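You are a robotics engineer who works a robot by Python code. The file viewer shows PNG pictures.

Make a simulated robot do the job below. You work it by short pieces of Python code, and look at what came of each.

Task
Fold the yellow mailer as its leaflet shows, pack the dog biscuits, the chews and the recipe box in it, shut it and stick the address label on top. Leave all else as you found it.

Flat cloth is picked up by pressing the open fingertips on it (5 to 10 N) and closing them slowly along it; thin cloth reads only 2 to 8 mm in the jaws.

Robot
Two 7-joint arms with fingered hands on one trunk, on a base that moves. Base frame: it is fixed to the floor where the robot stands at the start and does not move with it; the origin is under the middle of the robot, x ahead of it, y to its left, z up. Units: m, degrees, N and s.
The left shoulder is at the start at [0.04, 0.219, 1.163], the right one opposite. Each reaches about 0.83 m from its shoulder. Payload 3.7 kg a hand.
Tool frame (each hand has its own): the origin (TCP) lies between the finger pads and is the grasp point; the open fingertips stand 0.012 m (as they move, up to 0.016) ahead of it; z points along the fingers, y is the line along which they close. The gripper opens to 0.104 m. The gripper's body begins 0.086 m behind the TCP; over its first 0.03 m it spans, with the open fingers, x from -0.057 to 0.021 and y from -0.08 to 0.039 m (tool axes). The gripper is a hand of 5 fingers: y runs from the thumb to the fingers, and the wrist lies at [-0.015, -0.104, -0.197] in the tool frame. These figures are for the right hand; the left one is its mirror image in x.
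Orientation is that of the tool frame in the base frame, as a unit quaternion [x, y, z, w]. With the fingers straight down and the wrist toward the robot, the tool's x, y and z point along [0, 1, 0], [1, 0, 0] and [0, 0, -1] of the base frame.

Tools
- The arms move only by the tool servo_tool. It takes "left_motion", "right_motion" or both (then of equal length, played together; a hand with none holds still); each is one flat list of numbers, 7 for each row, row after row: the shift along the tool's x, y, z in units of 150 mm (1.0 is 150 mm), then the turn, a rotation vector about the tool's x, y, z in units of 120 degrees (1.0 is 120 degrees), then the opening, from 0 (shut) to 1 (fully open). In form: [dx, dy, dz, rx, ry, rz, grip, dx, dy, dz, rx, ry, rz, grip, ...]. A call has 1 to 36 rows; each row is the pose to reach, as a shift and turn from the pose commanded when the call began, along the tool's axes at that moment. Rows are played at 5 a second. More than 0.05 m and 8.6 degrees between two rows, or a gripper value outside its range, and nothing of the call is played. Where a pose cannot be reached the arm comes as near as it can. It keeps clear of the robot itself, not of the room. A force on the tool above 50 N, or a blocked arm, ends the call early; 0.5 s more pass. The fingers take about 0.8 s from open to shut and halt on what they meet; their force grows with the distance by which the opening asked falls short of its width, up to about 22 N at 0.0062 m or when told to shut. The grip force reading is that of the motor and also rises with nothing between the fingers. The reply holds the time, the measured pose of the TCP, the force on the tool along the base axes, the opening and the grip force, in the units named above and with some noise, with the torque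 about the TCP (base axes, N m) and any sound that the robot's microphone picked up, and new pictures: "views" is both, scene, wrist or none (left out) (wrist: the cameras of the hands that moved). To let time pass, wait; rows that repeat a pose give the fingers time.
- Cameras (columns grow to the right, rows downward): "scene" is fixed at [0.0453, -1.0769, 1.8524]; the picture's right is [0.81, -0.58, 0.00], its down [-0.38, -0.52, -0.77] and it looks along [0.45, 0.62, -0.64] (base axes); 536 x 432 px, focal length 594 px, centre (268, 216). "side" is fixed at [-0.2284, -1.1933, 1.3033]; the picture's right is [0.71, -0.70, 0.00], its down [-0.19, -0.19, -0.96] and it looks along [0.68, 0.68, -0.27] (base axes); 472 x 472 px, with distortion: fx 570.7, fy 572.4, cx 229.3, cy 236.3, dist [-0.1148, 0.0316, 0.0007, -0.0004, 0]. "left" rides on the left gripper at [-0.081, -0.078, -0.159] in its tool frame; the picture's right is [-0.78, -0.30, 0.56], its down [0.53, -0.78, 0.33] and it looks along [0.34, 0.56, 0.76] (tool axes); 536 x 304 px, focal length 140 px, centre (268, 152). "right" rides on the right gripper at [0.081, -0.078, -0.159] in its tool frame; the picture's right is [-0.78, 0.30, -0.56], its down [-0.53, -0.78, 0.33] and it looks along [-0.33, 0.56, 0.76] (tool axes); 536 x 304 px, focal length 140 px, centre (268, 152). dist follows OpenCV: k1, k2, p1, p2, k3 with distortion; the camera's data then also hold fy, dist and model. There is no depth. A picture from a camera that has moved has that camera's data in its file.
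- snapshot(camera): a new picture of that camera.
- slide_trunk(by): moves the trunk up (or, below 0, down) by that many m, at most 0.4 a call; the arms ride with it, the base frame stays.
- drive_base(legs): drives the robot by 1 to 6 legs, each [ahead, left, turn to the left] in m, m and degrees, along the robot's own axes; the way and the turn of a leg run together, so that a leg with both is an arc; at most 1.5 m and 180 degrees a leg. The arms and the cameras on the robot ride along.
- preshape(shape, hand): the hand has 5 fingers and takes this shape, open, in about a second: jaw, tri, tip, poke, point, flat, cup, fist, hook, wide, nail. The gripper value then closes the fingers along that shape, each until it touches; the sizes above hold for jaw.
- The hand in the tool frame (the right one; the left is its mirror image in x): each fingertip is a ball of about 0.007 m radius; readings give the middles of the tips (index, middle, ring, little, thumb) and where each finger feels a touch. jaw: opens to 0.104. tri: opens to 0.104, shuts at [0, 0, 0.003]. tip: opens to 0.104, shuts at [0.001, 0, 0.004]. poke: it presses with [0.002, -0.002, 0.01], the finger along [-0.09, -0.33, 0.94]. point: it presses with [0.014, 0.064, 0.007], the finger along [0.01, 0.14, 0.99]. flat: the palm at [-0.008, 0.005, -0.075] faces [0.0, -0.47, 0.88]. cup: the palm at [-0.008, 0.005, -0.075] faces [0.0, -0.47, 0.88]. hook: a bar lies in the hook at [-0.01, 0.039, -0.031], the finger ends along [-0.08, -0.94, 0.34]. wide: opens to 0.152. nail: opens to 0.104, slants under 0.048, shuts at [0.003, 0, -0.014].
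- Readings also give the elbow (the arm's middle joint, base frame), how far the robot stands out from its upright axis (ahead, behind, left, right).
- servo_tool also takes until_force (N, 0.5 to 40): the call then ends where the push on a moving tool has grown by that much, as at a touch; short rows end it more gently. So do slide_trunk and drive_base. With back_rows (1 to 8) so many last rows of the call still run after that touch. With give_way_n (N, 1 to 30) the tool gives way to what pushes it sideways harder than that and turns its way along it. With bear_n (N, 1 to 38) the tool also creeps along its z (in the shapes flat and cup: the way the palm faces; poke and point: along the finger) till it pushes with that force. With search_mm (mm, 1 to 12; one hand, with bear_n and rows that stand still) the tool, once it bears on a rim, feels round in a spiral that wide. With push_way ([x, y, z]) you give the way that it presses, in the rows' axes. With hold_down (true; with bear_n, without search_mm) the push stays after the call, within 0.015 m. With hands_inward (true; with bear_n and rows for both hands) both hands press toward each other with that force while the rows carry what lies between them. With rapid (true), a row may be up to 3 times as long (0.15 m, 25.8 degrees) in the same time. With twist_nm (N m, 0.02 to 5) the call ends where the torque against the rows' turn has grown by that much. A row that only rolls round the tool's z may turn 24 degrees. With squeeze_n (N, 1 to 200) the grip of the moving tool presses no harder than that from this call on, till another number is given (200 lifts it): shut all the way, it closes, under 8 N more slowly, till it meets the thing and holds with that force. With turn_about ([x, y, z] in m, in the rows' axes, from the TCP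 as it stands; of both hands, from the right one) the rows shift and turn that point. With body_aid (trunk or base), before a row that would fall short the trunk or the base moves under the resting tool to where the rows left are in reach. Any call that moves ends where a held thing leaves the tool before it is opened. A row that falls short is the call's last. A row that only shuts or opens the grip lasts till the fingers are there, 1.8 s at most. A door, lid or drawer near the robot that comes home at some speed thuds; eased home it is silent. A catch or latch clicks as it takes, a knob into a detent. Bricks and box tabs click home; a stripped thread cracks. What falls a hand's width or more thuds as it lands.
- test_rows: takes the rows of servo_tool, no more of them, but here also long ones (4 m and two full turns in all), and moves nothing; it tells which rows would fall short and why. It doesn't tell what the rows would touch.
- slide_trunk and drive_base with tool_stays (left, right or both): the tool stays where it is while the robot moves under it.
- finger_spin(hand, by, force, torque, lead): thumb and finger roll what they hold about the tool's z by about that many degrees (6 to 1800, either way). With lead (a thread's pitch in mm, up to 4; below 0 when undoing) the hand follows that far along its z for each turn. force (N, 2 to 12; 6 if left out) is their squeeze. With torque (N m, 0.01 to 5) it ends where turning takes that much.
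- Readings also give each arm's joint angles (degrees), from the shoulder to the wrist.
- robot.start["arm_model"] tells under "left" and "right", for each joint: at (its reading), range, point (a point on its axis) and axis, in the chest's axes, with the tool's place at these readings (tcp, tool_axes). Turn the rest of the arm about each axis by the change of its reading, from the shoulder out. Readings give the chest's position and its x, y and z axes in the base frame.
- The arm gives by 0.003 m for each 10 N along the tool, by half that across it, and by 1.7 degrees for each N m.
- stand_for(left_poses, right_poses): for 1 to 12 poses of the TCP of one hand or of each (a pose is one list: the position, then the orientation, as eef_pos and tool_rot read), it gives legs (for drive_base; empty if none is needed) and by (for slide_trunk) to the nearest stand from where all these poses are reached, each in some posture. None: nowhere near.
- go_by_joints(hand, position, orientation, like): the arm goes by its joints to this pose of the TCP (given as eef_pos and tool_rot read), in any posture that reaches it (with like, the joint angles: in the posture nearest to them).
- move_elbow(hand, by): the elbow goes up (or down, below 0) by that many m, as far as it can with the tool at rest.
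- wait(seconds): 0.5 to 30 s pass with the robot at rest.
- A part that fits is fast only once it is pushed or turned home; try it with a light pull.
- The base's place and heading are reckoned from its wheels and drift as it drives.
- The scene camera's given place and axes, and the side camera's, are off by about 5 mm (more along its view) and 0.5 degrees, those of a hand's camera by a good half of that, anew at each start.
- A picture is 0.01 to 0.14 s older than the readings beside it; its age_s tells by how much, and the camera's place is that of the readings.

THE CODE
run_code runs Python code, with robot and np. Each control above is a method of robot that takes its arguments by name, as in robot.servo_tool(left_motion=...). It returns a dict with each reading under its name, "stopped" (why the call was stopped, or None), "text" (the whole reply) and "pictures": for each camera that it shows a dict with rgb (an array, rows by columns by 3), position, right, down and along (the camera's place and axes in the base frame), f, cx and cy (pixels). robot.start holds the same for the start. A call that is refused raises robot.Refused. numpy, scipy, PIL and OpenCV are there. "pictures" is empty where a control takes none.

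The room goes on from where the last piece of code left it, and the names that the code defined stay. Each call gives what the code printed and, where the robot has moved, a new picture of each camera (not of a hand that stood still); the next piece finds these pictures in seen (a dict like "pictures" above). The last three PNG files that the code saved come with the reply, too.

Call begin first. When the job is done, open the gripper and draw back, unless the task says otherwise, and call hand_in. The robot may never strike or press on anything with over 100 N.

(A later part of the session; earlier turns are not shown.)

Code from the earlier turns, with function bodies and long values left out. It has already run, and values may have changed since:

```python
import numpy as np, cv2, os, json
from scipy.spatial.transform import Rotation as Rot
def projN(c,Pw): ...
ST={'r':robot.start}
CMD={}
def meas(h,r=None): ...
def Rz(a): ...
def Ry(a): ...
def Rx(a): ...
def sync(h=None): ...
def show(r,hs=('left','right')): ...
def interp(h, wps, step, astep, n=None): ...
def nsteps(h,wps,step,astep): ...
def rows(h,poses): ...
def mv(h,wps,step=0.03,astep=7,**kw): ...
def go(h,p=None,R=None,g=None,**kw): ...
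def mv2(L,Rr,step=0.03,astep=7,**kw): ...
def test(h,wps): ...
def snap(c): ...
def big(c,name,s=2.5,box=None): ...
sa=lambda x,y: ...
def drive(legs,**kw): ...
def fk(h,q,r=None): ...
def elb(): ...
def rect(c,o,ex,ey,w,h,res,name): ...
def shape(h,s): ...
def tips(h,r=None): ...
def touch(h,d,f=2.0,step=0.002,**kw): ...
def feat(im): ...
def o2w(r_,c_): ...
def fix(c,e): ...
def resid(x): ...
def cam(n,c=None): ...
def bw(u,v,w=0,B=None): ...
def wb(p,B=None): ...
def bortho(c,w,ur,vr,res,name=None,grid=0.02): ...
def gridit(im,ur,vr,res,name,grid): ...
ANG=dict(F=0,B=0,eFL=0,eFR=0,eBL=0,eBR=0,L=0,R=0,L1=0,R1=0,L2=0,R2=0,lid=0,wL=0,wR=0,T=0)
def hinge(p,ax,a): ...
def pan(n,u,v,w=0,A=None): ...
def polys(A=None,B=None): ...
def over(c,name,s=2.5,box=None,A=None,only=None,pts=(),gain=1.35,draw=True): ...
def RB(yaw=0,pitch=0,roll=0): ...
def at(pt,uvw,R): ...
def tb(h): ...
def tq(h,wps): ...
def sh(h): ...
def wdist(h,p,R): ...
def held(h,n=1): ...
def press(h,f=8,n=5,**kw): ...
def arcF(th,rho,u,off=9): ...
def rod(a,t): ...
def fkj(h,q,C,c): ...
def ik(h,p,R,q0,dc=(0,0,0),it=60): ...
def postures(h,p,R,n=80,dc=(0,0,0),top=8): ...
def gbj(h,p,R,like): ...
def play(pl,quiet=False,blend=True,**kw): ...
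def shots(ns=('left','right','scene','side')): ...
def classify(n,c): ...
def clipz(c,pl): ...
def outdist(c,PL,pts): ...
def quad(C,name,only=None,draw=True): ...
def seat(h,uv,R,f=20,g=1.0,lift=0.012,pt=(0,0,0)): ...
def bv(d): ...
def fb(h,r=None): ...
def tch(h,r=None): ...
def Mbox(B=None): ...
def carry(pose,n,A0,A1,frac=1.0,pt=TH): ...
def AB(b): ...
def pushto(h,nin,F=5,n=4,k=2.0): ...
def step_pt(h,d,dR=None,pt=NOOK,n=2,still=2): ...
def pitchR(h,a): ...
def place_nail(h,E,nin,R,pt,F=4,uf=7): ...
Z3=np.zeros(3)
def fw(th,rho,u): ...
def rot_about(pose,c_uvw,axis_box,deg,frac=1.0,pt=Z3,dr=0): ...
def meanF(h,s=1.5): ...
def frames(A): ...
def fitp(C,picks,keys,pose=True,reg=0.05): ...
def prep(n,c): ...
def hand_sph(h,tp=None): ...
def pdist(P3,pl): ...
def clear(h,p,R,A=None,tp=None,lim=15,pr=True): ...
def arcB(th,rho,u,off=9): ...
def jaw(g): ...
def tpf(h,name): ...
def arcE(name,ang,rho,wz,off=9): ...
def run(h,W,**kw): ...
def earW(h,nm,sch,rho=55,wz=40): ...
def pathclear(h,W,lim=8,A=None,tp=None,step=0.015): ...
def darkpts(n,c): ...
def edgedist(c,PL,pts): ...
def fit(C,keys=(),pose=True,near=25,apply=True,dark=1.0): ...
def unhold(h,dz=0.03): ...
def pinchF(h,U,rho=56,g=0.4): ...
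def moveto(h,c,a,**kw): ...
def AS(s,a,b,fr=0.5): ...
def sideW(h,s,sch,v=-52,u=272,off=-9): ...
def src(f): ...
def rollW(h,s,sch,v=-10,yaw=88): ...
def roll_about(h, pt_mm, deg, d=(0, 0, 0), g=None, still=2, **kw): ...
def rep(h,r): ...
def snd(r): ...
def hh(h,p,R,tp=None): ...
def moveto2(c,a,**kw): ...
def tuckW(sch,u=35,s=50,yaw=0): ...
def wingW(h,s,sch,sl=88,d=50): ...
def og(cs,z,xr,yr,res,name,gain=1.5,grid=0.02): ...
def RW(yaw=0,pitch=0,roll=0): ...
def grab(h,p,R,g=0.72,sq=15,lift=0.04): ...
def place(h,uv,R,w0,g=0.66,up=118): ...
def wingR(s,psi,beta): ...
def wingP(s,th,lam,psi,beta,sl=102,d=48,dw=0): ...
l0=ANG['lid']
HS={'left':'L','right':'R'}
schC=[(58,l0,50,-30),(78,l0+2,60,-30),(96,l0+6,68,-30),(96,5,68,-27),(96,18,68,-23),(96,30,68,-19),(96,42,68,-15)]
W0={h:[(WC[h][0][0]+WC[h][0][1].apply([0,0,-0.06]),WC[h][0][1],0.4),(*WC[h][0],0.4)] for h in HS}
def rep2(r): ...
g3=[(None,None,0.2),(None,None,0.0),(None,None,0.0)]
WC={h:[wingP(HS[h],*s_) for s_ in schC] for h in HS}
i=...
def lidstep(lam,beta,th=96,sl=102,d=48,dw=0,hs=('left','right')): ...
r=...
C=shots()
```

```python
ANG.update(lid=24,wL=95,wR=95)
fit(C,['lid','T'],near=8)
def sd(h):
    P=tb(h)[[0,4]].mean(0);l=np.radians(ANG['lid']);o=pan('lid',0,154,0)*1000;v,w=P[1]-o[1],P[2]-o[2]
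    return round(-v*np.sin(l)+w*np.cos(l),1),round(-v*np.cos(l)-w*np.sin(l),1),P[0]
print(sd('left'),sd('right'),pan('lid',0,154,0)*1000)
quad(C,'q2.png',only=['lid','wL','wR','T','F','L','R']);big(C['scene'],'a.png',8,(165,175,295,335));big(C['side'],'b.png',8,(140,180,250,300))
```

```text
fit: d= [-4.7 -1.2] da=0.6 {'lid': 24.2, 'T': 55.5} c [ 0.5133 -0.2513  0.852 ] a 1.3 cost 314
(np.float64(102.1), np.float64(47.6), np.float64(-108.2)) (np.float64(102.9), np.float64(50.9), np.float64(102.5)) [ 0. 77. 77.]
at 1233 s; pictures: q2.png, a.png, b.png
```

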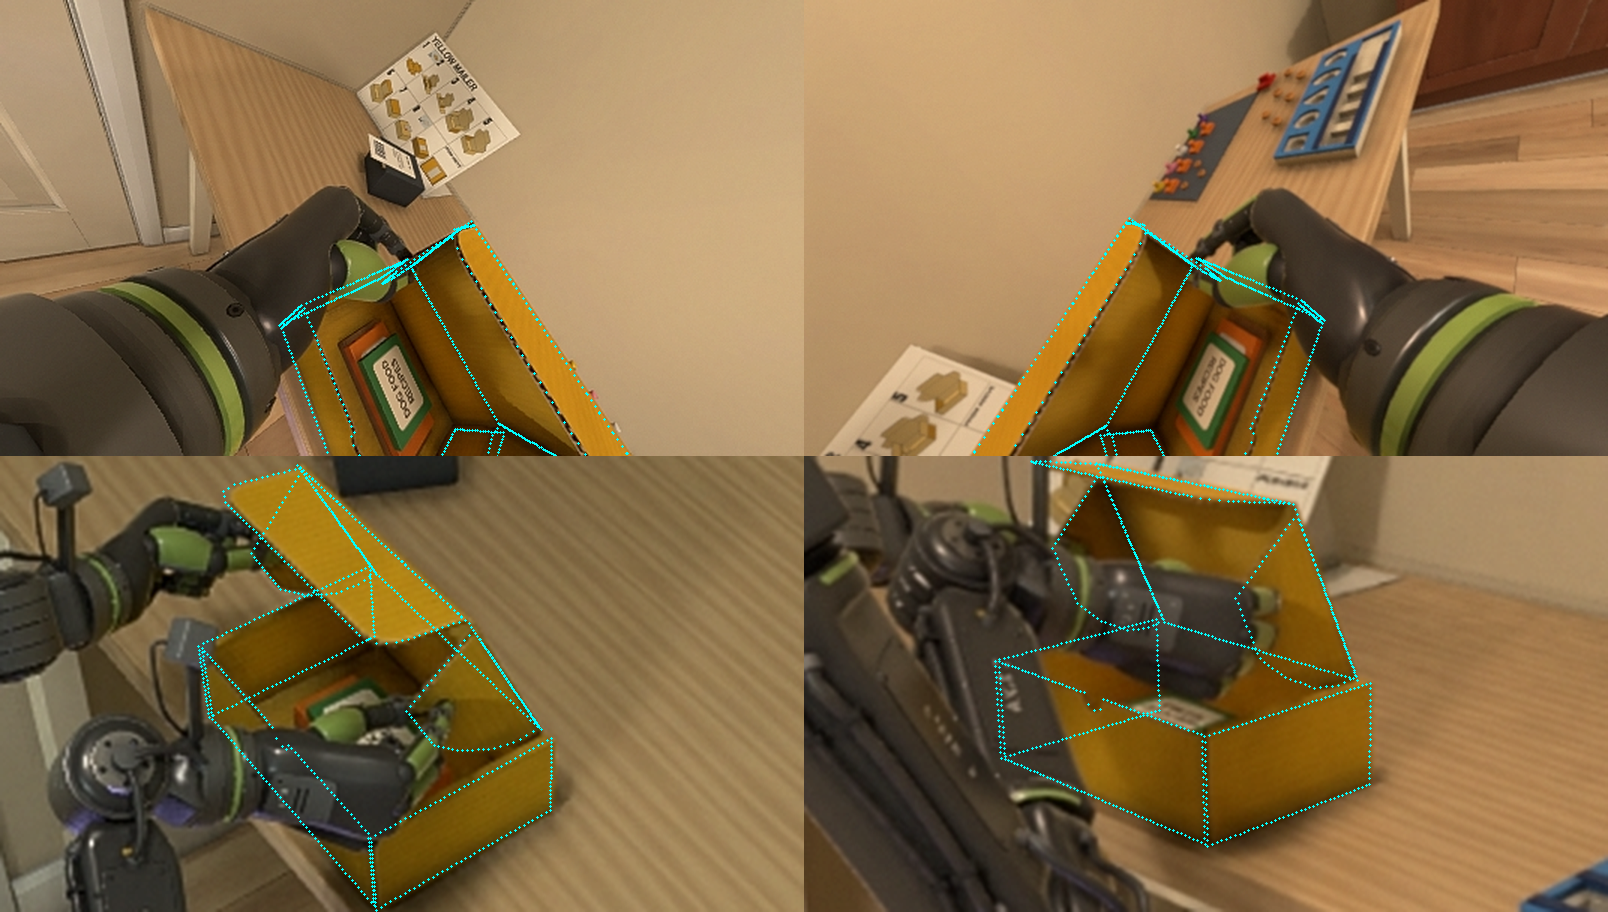

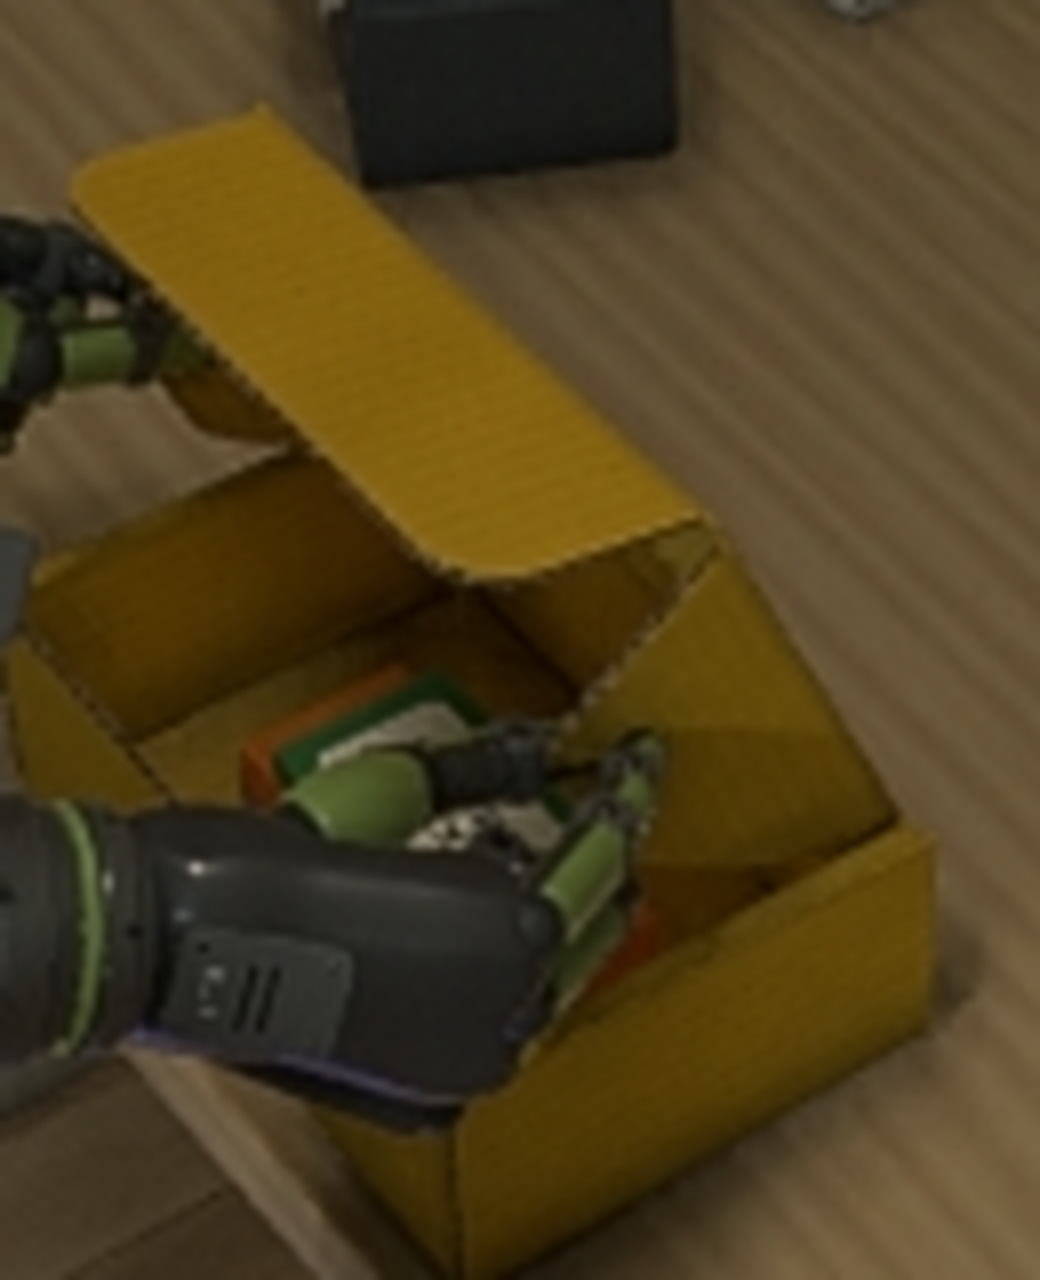

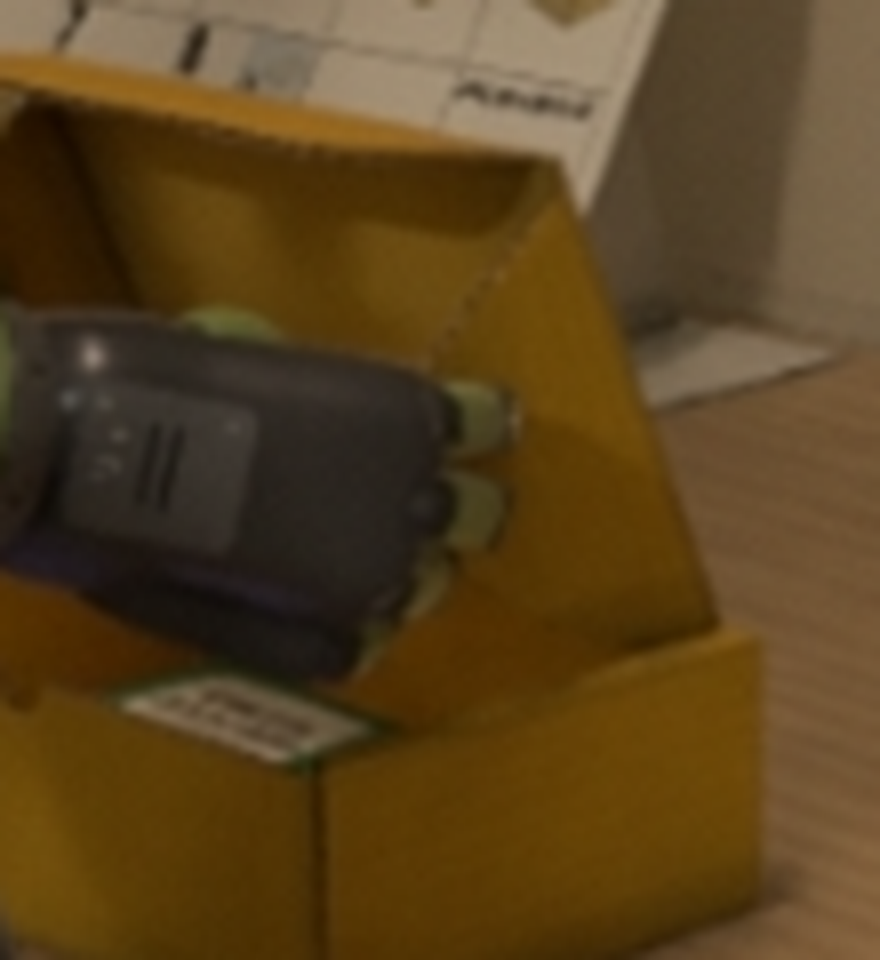

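```python
for h in HS:
    p,R=meas(h);print(h,np.round(wb(p)*1000,1),np.round(wb(CMD[h][0])*1000,1),np.round((R*CMD[h][1].inv()).as_rotvec()*57.3,1),ST['r'][h+'_fingertips'],tch(h),ST['r'][h+'_ft_torque'])
```

```text
left [-107.5  -12.   150.8] [-105.2  -13.1  143.7] [ 0.  -0.5  0.8] [[-0.0016, 0.0098, 0.0042], [0.0088, -0.0025, -0.0591], [0.0245, -0.0045, -0.0665], [0.0374, -0.0062, -0.0704], [-0.0004, -0.0058, 0.0019]]  [[-0.0005, 0.0055, 0.0055], -, -, -, [-0.0016, -0.0086, -0.0198]] [0.07, -0.19, 0.24]
right [104.6 -16.7 144.9] [102.7 -15.2 143.7] [ 0.2 -0.6 -0.5] [[0.0092, 0.0063, 0.0043], [-0.0082, -0.0021, -0.0586], [-0.0251, -0.0044, -0.0668], [-0.0368, -0.0049, -0.0699], [0.0036, -0.008, 0.0033]]  [[0.0089, 0.0018, 0.0056], -, -, -, [0.0043, -0.0054, -0.0024]] [0.05, -0.12, -0.24]
at 1233 s; pictures: none, as the robot has not moved
```

```python
def step2(d,db,hs=('left','right'),du=0):
    w={}
    for h in hs:
        p,R=CMD[h];dR=Rot.from_rotvec(bv(np.array([1.0,0,0]))*np.radians(db));sg=1 if h=='right' else -1
        w[h]=[(p+bv(np.array([d[0]+sg*du,d[1],d[2]])/1000),dR*R)]
    if len(hs)==2:r=mv2(w['left'],w['right'],step=0.004,astep=2,views='none',quiet=True,blend=False,until_force=10)
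    else:r=mv(hs[0],w[hs[0]],step=0.004,astep=2,views='none',quiet=True,blend=False,until_force=10)
    rep2(r);return r
print((Rot.from_rotvec(bv(np.array([1.0,0,0]))*np.radians(10))*CMD['right'][1]).as_matrix()[:,2],CMD['right'][1].as_matrix()[:,2])
for k in range(2):
    r=step2((0,-4,-10),2)
    if r['stopped']:break
ANG.update(lid=36)
C=shots();fit(C,['lid','T'],near=10);print(sd('left'),sd('right'));quad(C,'q2.png',only=['lid','wL','wR','T','F','L','R']);big(C['scene'],'a.png',8,(165,175,295,335));elb()
for h in HS:print(h,np.round(wb(meas(h)[0])*1000,1),np.round(wb(CMD[h][0])*1000,1),tch(h))
```

```text
[ 0.9112  0.3859 -0.1444] [ 0.8721  0.385  -0.3019]
None L [-106.3  -15.6  140.4] [-4.3 -2.6  5.7] 0.0029 R [102.4 -17.8 138.6] [ 3.4 -1.7  3.2] 0.0 []
OFF TARGET left [-1.5505  0.1445  8.3265] 1.1501020804847815
None L [-105.1  -19.4  132.2] [-4.8 -3.   6.4] 0.0034 R [100.6 -21.2 129.9] [ 4.8 -0.4  0.2] 0.0008 []
fit: d= [ 1.7 -0.4] da=0.6 {'lid': 35.0, 'T': 55.7} c [ 0.515  -0.2517  0.852 ] a 1.9 cost 376
(np.float64(100.8), np.float64(47.8), np.float64(-105.75)) (np.float64(101.2), np.float64(52.2), np.float64(99.8))
 elbows [0.1623, 0.0747, 0.9174] [0.1622, -0.5815, 0.9082] 
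 qL [20.2, 24.3, -56.0, 127.0, -42.2, -92.0, 151.7] qR [18.7, 22.3, -55.4, 125.7, -43.2, -89.9, 150.5] trunk [-0.428, 0.043]
left [-106.1  -23.2  132. ] [-106.1  -23.2  132. ]  [[-0.0008, 0.006, 0.005], -, -, -, [-0.0007, -0.009, -0.0202]]
right [101.7 -28.6 124.7] [102.  -26.  123.7]  [[0.0085, 0.0027, 0.0056], -, -, -, [0.0051, -0.0054, -0.0055]]
at 1236 s; pictures: scene, right, left, side, q2.png, a.png
```

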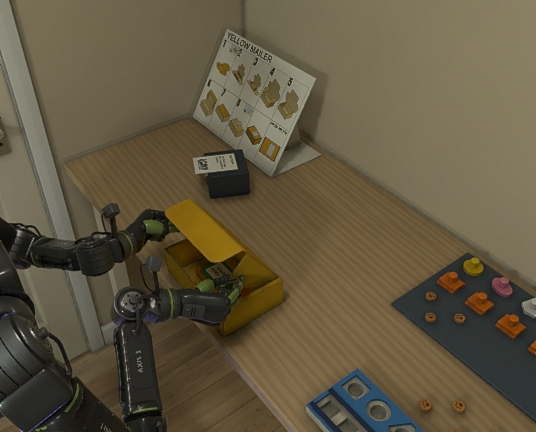

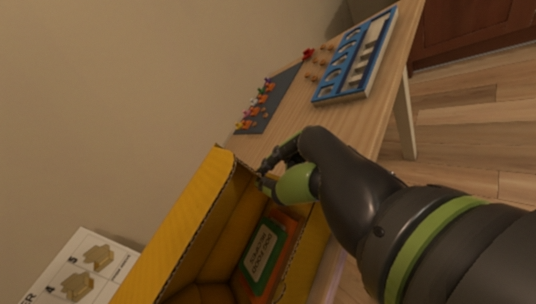

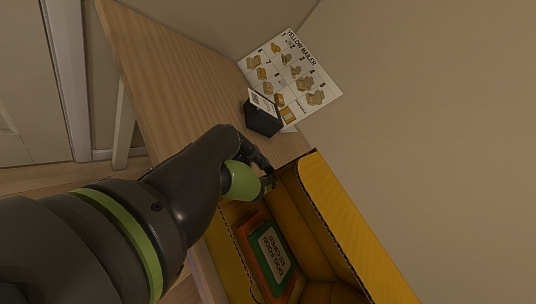

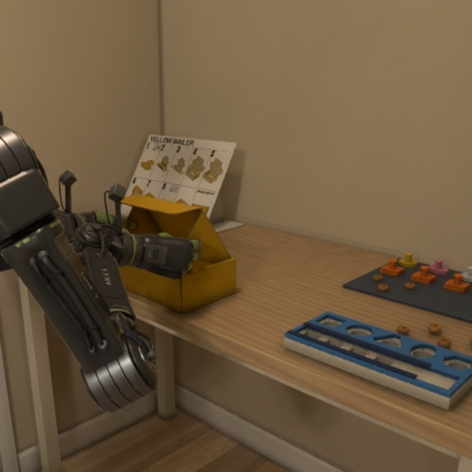

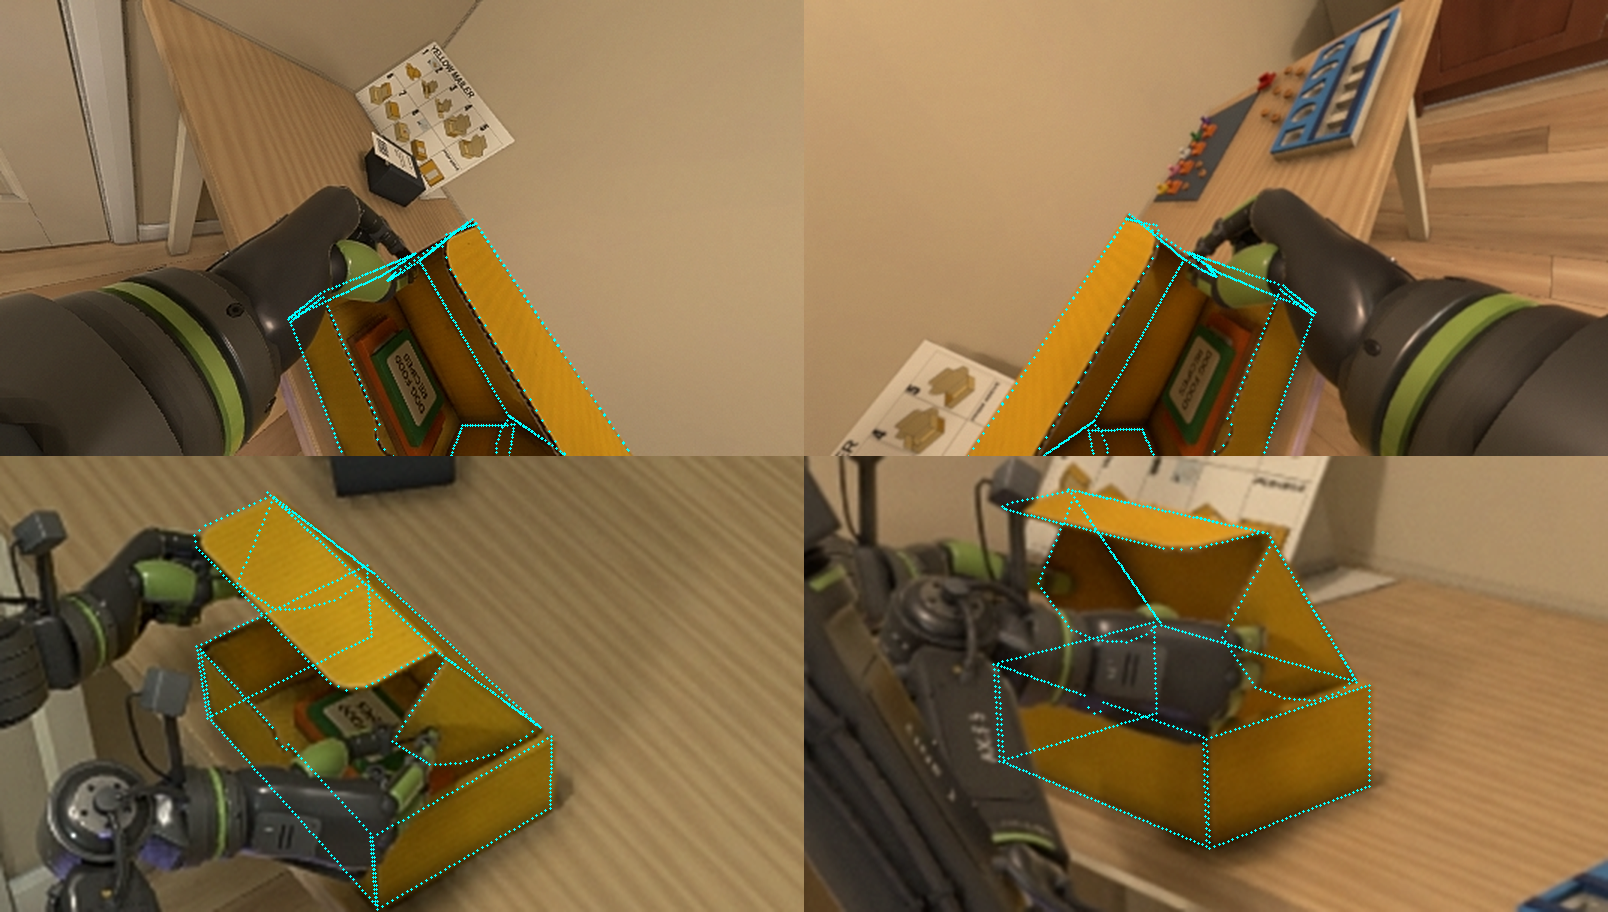

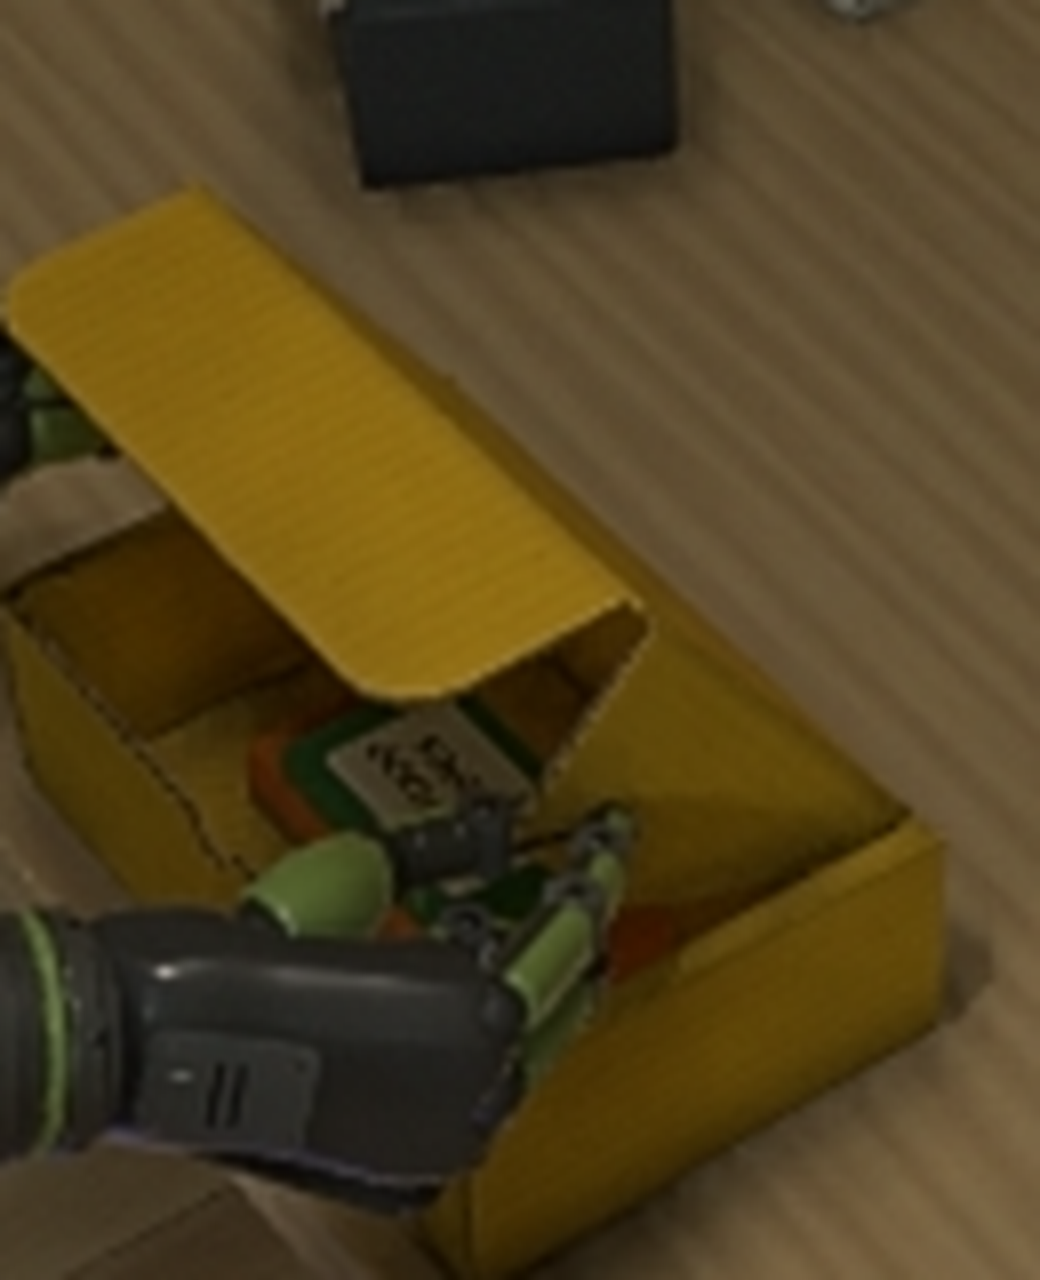

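```python
p,R=CMD['left'];CMD['left']=(p-np.array([-1.55,0.14,8.33])/1000,R)
ANG.update(wL=92,wR=97)
for h in HS:clear(h,*meas(h),lim=20)
r=step2((0,-3,-8),-1.5)
for h in HS:clear(h,*meas(h),lim=20);print(h,np.round(wb(meas(h)[0])*1000,1),np.round(wb(CMD[h][0])*1000,1),tch(h))
ANG.update(lid=39)
C=shots();fit(C,['lid','T'],near=10);big(C['scene'],'a.png',8,(165,175,295,335))
```

```text
{'wL': ('th', -6)}
{'R': ('f3', 18), 'R1': ('f3', 19), 'wR': ('th', -6)}
None L [-104.3  -21.8  122.4] [-3.1 -2.   4.9] 0.0034 R [100.8 -26.5 119.2] [4.3 0.3 2.1] 0.0009 []
{'L': ('f3', 20), 'L1': ('f3', 20), 'wL': ('th', -4)}
left [-104.7  -25.1  122.3] [-105.9  -24.7  115.7]  [[-0.0015, 0.0044, 0.005], -, -, -, [-0.0006, -0.0097, -0.0194]]
{'F': ('f3', 18), 'eFR': ('f3', 19), 'R': ('f3', 14), 'R1': ('f3', 16), 'wR': ('t4', -2)}
right [102.  -29.9 116.8] [102.  -29.  115.7]  [[0.0032, 0.0036, 0.0062], -, -, -, [0.0024, -0.0039, -0.0019]]
fit: d= [3.5 0.3] da=-0.2 {'lid': 39.8, 'T': 58.1} c [ 0.5185 -0.2514  0.852 ] a 1.6 cost 493
at 1237 s; pictures: scene, right, left, side, a.png
```

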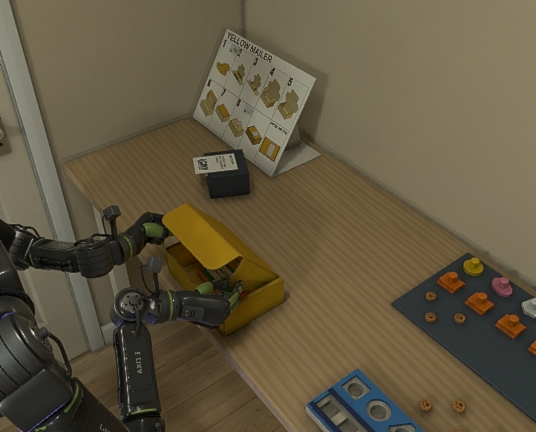

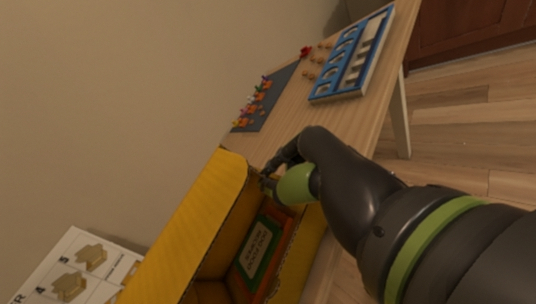

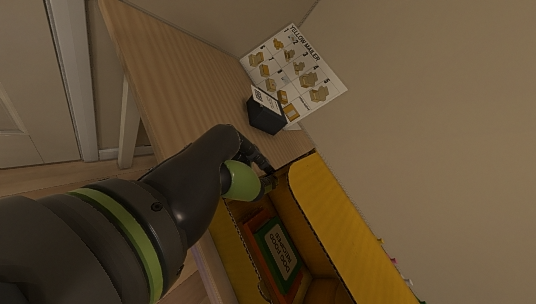

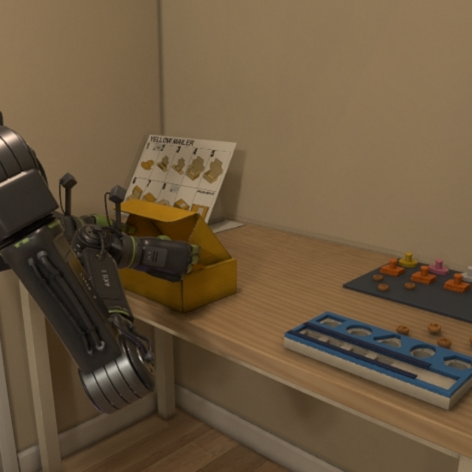

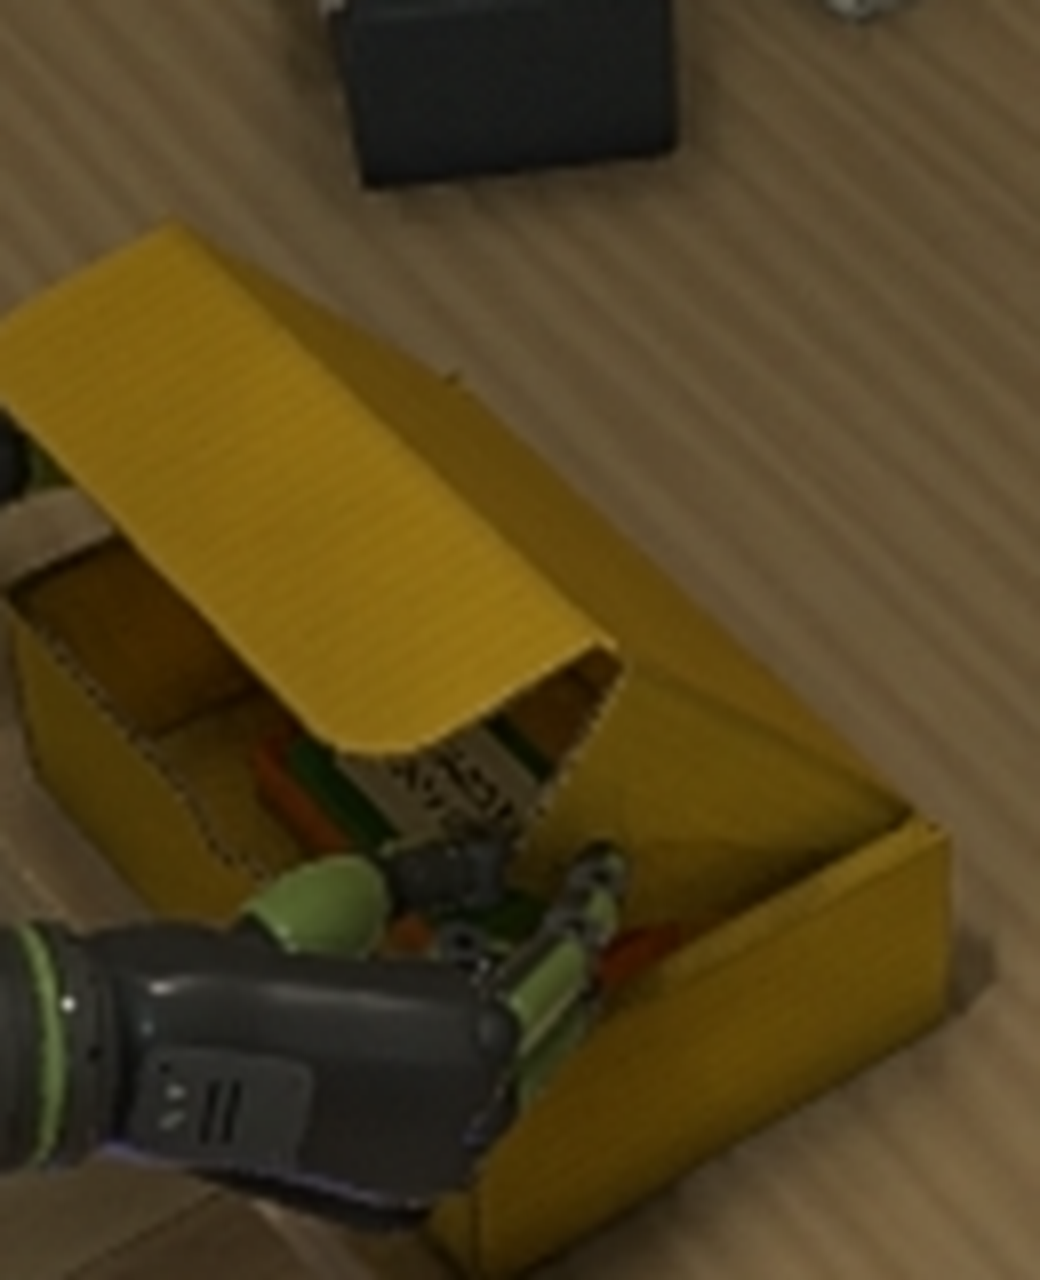

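```python
r=step2((0,0,2),0,hs=('right',),du=3)
r=mv('right',[(None,None,0.15),(None,None,0.28),(None,None,0.28)],views='none',quiet=True,squeeze_n=200,blend=False);rep2(r);print(tch('right'))
sync('right');p,R=CMD['right']
R2=RB(20,10)
W0=[(p+R.apply([0,0,-0.04])+bv(np.array([0.006,0,0.004])),R),(at(Z3,(175,-55,150),R),R),(at(Z3,(190,-30,235),R2),R2)]
ANG.update(wR=90);print(tq('right',W0));pathclear('right',W0,lim=15)
r=run('right',W0[:1],step=0.008,until_force=4,quiet=True);rep2(r)
r=run('right',W0[1:],step=0.02,astep=6,until_force=4,quiet=True);rep2(r);elb()
shape('right','jaw')
C=shots();fit(C,['lid','T'],near=10);quad(C,'q2.png',only=['lid','wL','wR','T','F','L','R'])
```

```text
None L [-104.   -25.4  122.6] [-3.3 -2.6  5.9] 0.0034 R [104.  -30.6 120. ] [3.3 0.5 0.9] 0.0001 []
None L [-106.   -24.6  121.4] [-0.9 -0.4  3.7] 0.0034 R [102.4 -30.  118.1] [-0.  -0.3  1.1] 0.0305 []
-
every row is in reach
path {'wR': ('t4', 10)}
None L [-105.8  -24.6  121. ] [-2.4 -0.1  3.1] 0.0034 R [124.7 -64.4 131.2] [0.5 0.8 0. ] 0.0305 []
None L [-102.8  -25.   119. ] [-0.7  0.   3.6] 0.0033 R [189.6 -29.9 230.4] [ 0.8 -0.1  0.8] 0.0305 []
 elbows [0.1564, 0.0777, 0.9183] [0.2333, -0.7316, 1.143] 
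 qL [19.7, 24.2, -56.3, 126.7, -41.2, -92.3, 151.6] qR [72.1, 57.6, -53.0, 122.7, 63.9, -76.5, 38.9] trunk [-0.428, 0.043]
jaw 0.0951 [[0.0047, 0.0542, 0.0039], [-0.0124, 0.0554, 0.0045], [-0.0283, 0.0502, 0.0021], [-0.043, 0.0491, -0.015], [0.0, -0.0591, 0.0013]]
fit: d= [ 1.3 -3.7] da=-1.4 {'lid': 41.5, 'T': 58.5} c [ 0.5198 -0.2551  0.852 ] a 0.3 cost 343
at 1250 s; pictures: scene, right, side, q2.png
```

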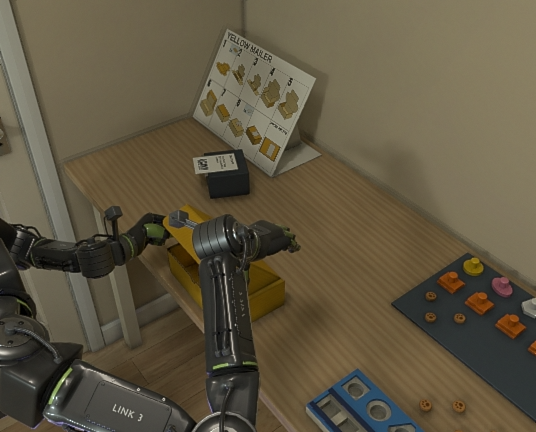

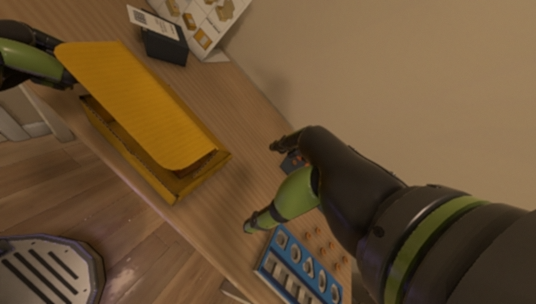

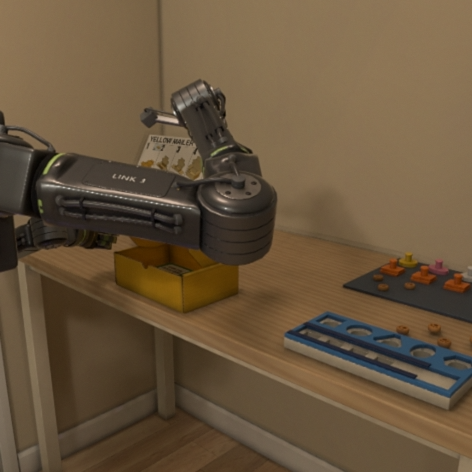

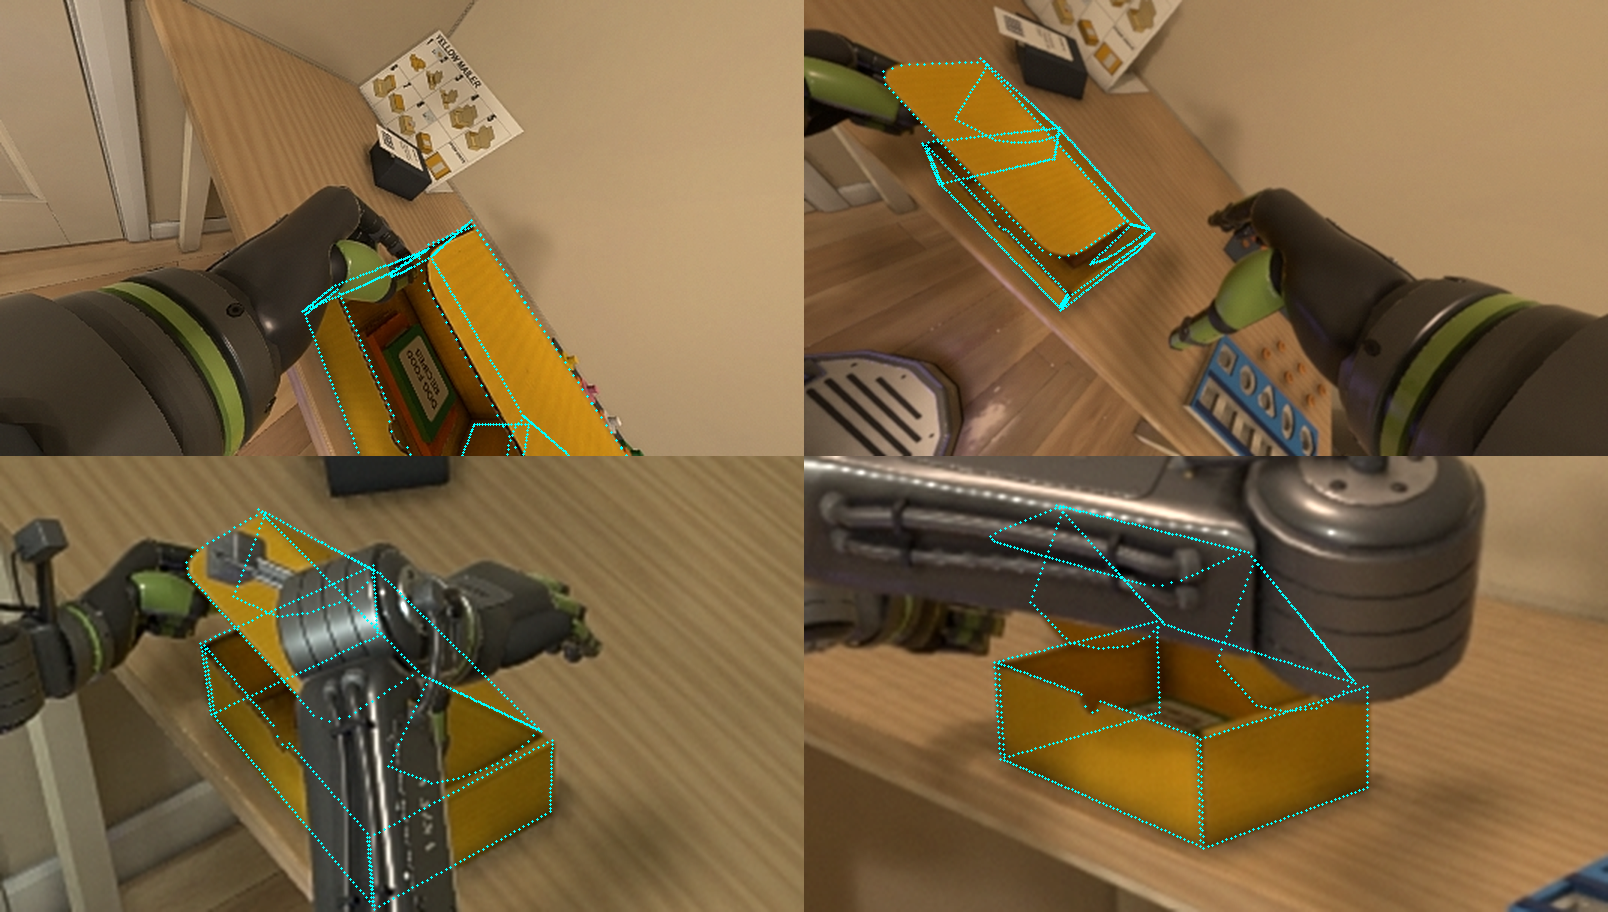

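```python
from scipy.optimize import brentq
def lidW(lam,th,g=0.55,dt=42,u=5,gapF=0,gapT=0,pr=True):
    A=dict(ANG,lid=lam,T=th);D=15+104*g
    T=pan('T',u,305+dt,-9-gapT,A)*1000
    f=lambda s:np.linalg.norm(pan('lid',u,154+s,-9-gapF,A)*1000-T)-D
    s=brentq(f,20,165);F=pan('lid',u,154+s,-9-gapF,A)*1000;d=F-T;p=np.degrees(np.arctan2(d[2],d[1]))+1.2
    R=RB(0,p)
    if pr:print((lam,th),'T',np.round(T[1:]),'F',np.round(F[1:]),'s %.0f pitch %.0f'%(s,p),'tip',np.round(pan('T',0,372,0,A)[1:]*1000))
    return (at((0,0,0.003),(T+F)/2,R),R,g)
schL=[(41.5,58.5),(46,66),(49,78),(51,90),(53,100),(56,108),(60,109),(64,109),(68,107)]
WL=[lidW(*s_) for s_ in schL]
p,R,g=WL[0];W0=[(p+[0,0,0.05],R,g),(p+[0,0,0.012],R,g)]
print(tq('right',W0+WL));print([hh('right',*w[:2],tpf('right',0.55)) for w in WL])
```

```text
(41.5, 58.5) T [-66. 192.] F [  4. 173.] s 121 pitch -14 tip [-89. 178.]
(46, 66) T [-74. 175.] F [ -2. 166.] s 119 pitch -6 tip [-94. 157.]
(49, 78) T [-76. 158.] F [ -4. 159.] s 115 pitch 2 tip [-90. 136.]
(51, 90) T [-74. 145.] F [ -2. 153.] s 109 pitch 7 tip [-83. 120.]
(53, 100) T [-71. 135.] F [  1. 146.] s 102 pitch 10 tip [-74. 108.]
(56, 108) T [-68. 124.] F [  2. 138.] s 96 pitch 13 tip [-67.  97.]
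(60, 109) T [-71. 113.] F [ -1. 132.] s 95 pitch 17 tip [-67.  87.]
(64, 109) T [-73. 103.] F [ -5. 127.] s 95 pitch 21 tip [-67.  77.]
(68, 107) T [-76.  93.] F [-10. 122.] s 97 pitch 25 tip [-69.  67.]
every row is in reach
[('t4', 'th', 97), ('cam', 'cam', 71), ('cam', 'cam', 40), ('cam', 'cam', 19), ('cam', 'cam', 6), ('cam', 'cam', -7), ('cam', 'cam', -24), ('cam', 'cam', -33), ('cam', 'cam', -23)]
at 1253 s; pictures: scene, side
```

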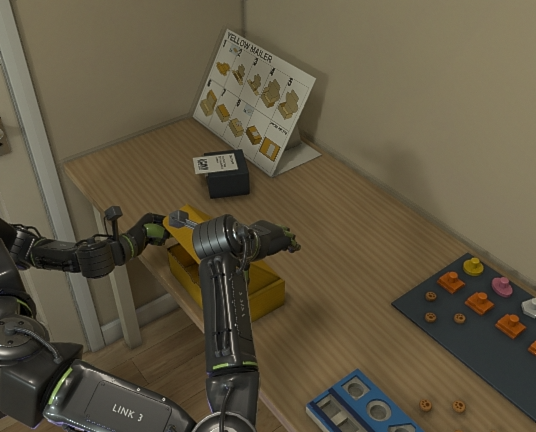

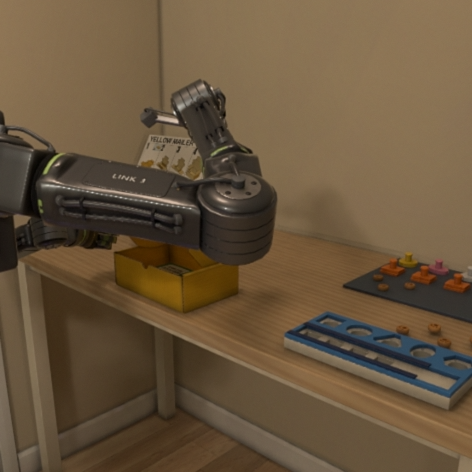

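```python
pathclear('right',W0,tp=tpf('right',0.55),lim=10)
r=run('right',W0,step=0.02,astep=6,until_force=3,quiet=True);rep2(r);elb()
r=run('right',[WL[0]],step=0.003,until_force=3,quiet=True,blend=False);rep2(r);print(tch('right'))
w=lidW(43,60.5);r=run('right',[w],step=0.003,until_force=5,quiet=True,blend=False);rep2(r);print(tch('right'),tb('right'))
r=step2((0,0,2),0,hs=('left',),du=1)
r=mv('left',[(None,None,0.15),(None,None,0.28),(None,None,0.28)],views='none',quiet=True,squeeze_n=200,blend=False);rep2(r);print(tch('left'))
C=shots();quad(C,'q2.png',only=['lid','wL','wR','T','F','L','R'])
```

```text
path {'lid': ('t1', 10)}
None L [-106.2  -29.   118.6] [-0.1  0.1  3.3] 0.0021 R [  1.  -29.8 195. ] [0.3 0.5 0.1] 0.0565 []
 elbows [0.1604, 0.0772, 0.9162] [0.3607, -0.5388, 1.1589] 
 qL [19.7, 24.2, -56.4, 126.8, -41.3, -92.3, 151.6] qR [82.8, 14.8, -67.1, 96.5, 60.5, -105.7, 71.4] trunk [-0.428, 0.043]
None L [-106.4  -28.6  118.8] [0.2 0.4 3.7] 0.0019 R [  2.4 -31.7 181.6] [-1.2  0.5 -0.4] 0.0565 []
-
(43, 60.5) T [-69. 186.] F [  2. 171.] s 120 pitch -11 tip [-91. 172.]
None L [-107.   -28.6  118. ] [ 0.6 -1.1  1.9] 0.0019 R [  3.1 -34.4 179.4] [-0.3  0.2  2. ] 0.0566 []
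 [-, [-0.0123, 0.0354, 0.0125], -, -, [0.0005, -0.0334, 0.0087]] [[  0.2   0.6 171.6]
 [ 17.2   1.3 171.9]
 [ 33.9   3.3 175.7]
 [ 49.4   5.7 186.2]
 [  5.9 -69.3 187.1]]
None L [-107.2  -28.4  119. ] [ 0.6  0.3 -2.1] 0.0019 R [  3.4 -35.3 178.4] [-0.6  0.   1.7] 0.0594 []
None L [-105.6  -29.2  118.5] [ 0.1  0.1 -0.1] 0.0301 R [  2.6 -34.4 179. ] [0.9 0.8 1.7] 0.0489 []
-
at 1269 s; pictures: scene, right, left, side, q2.png
```

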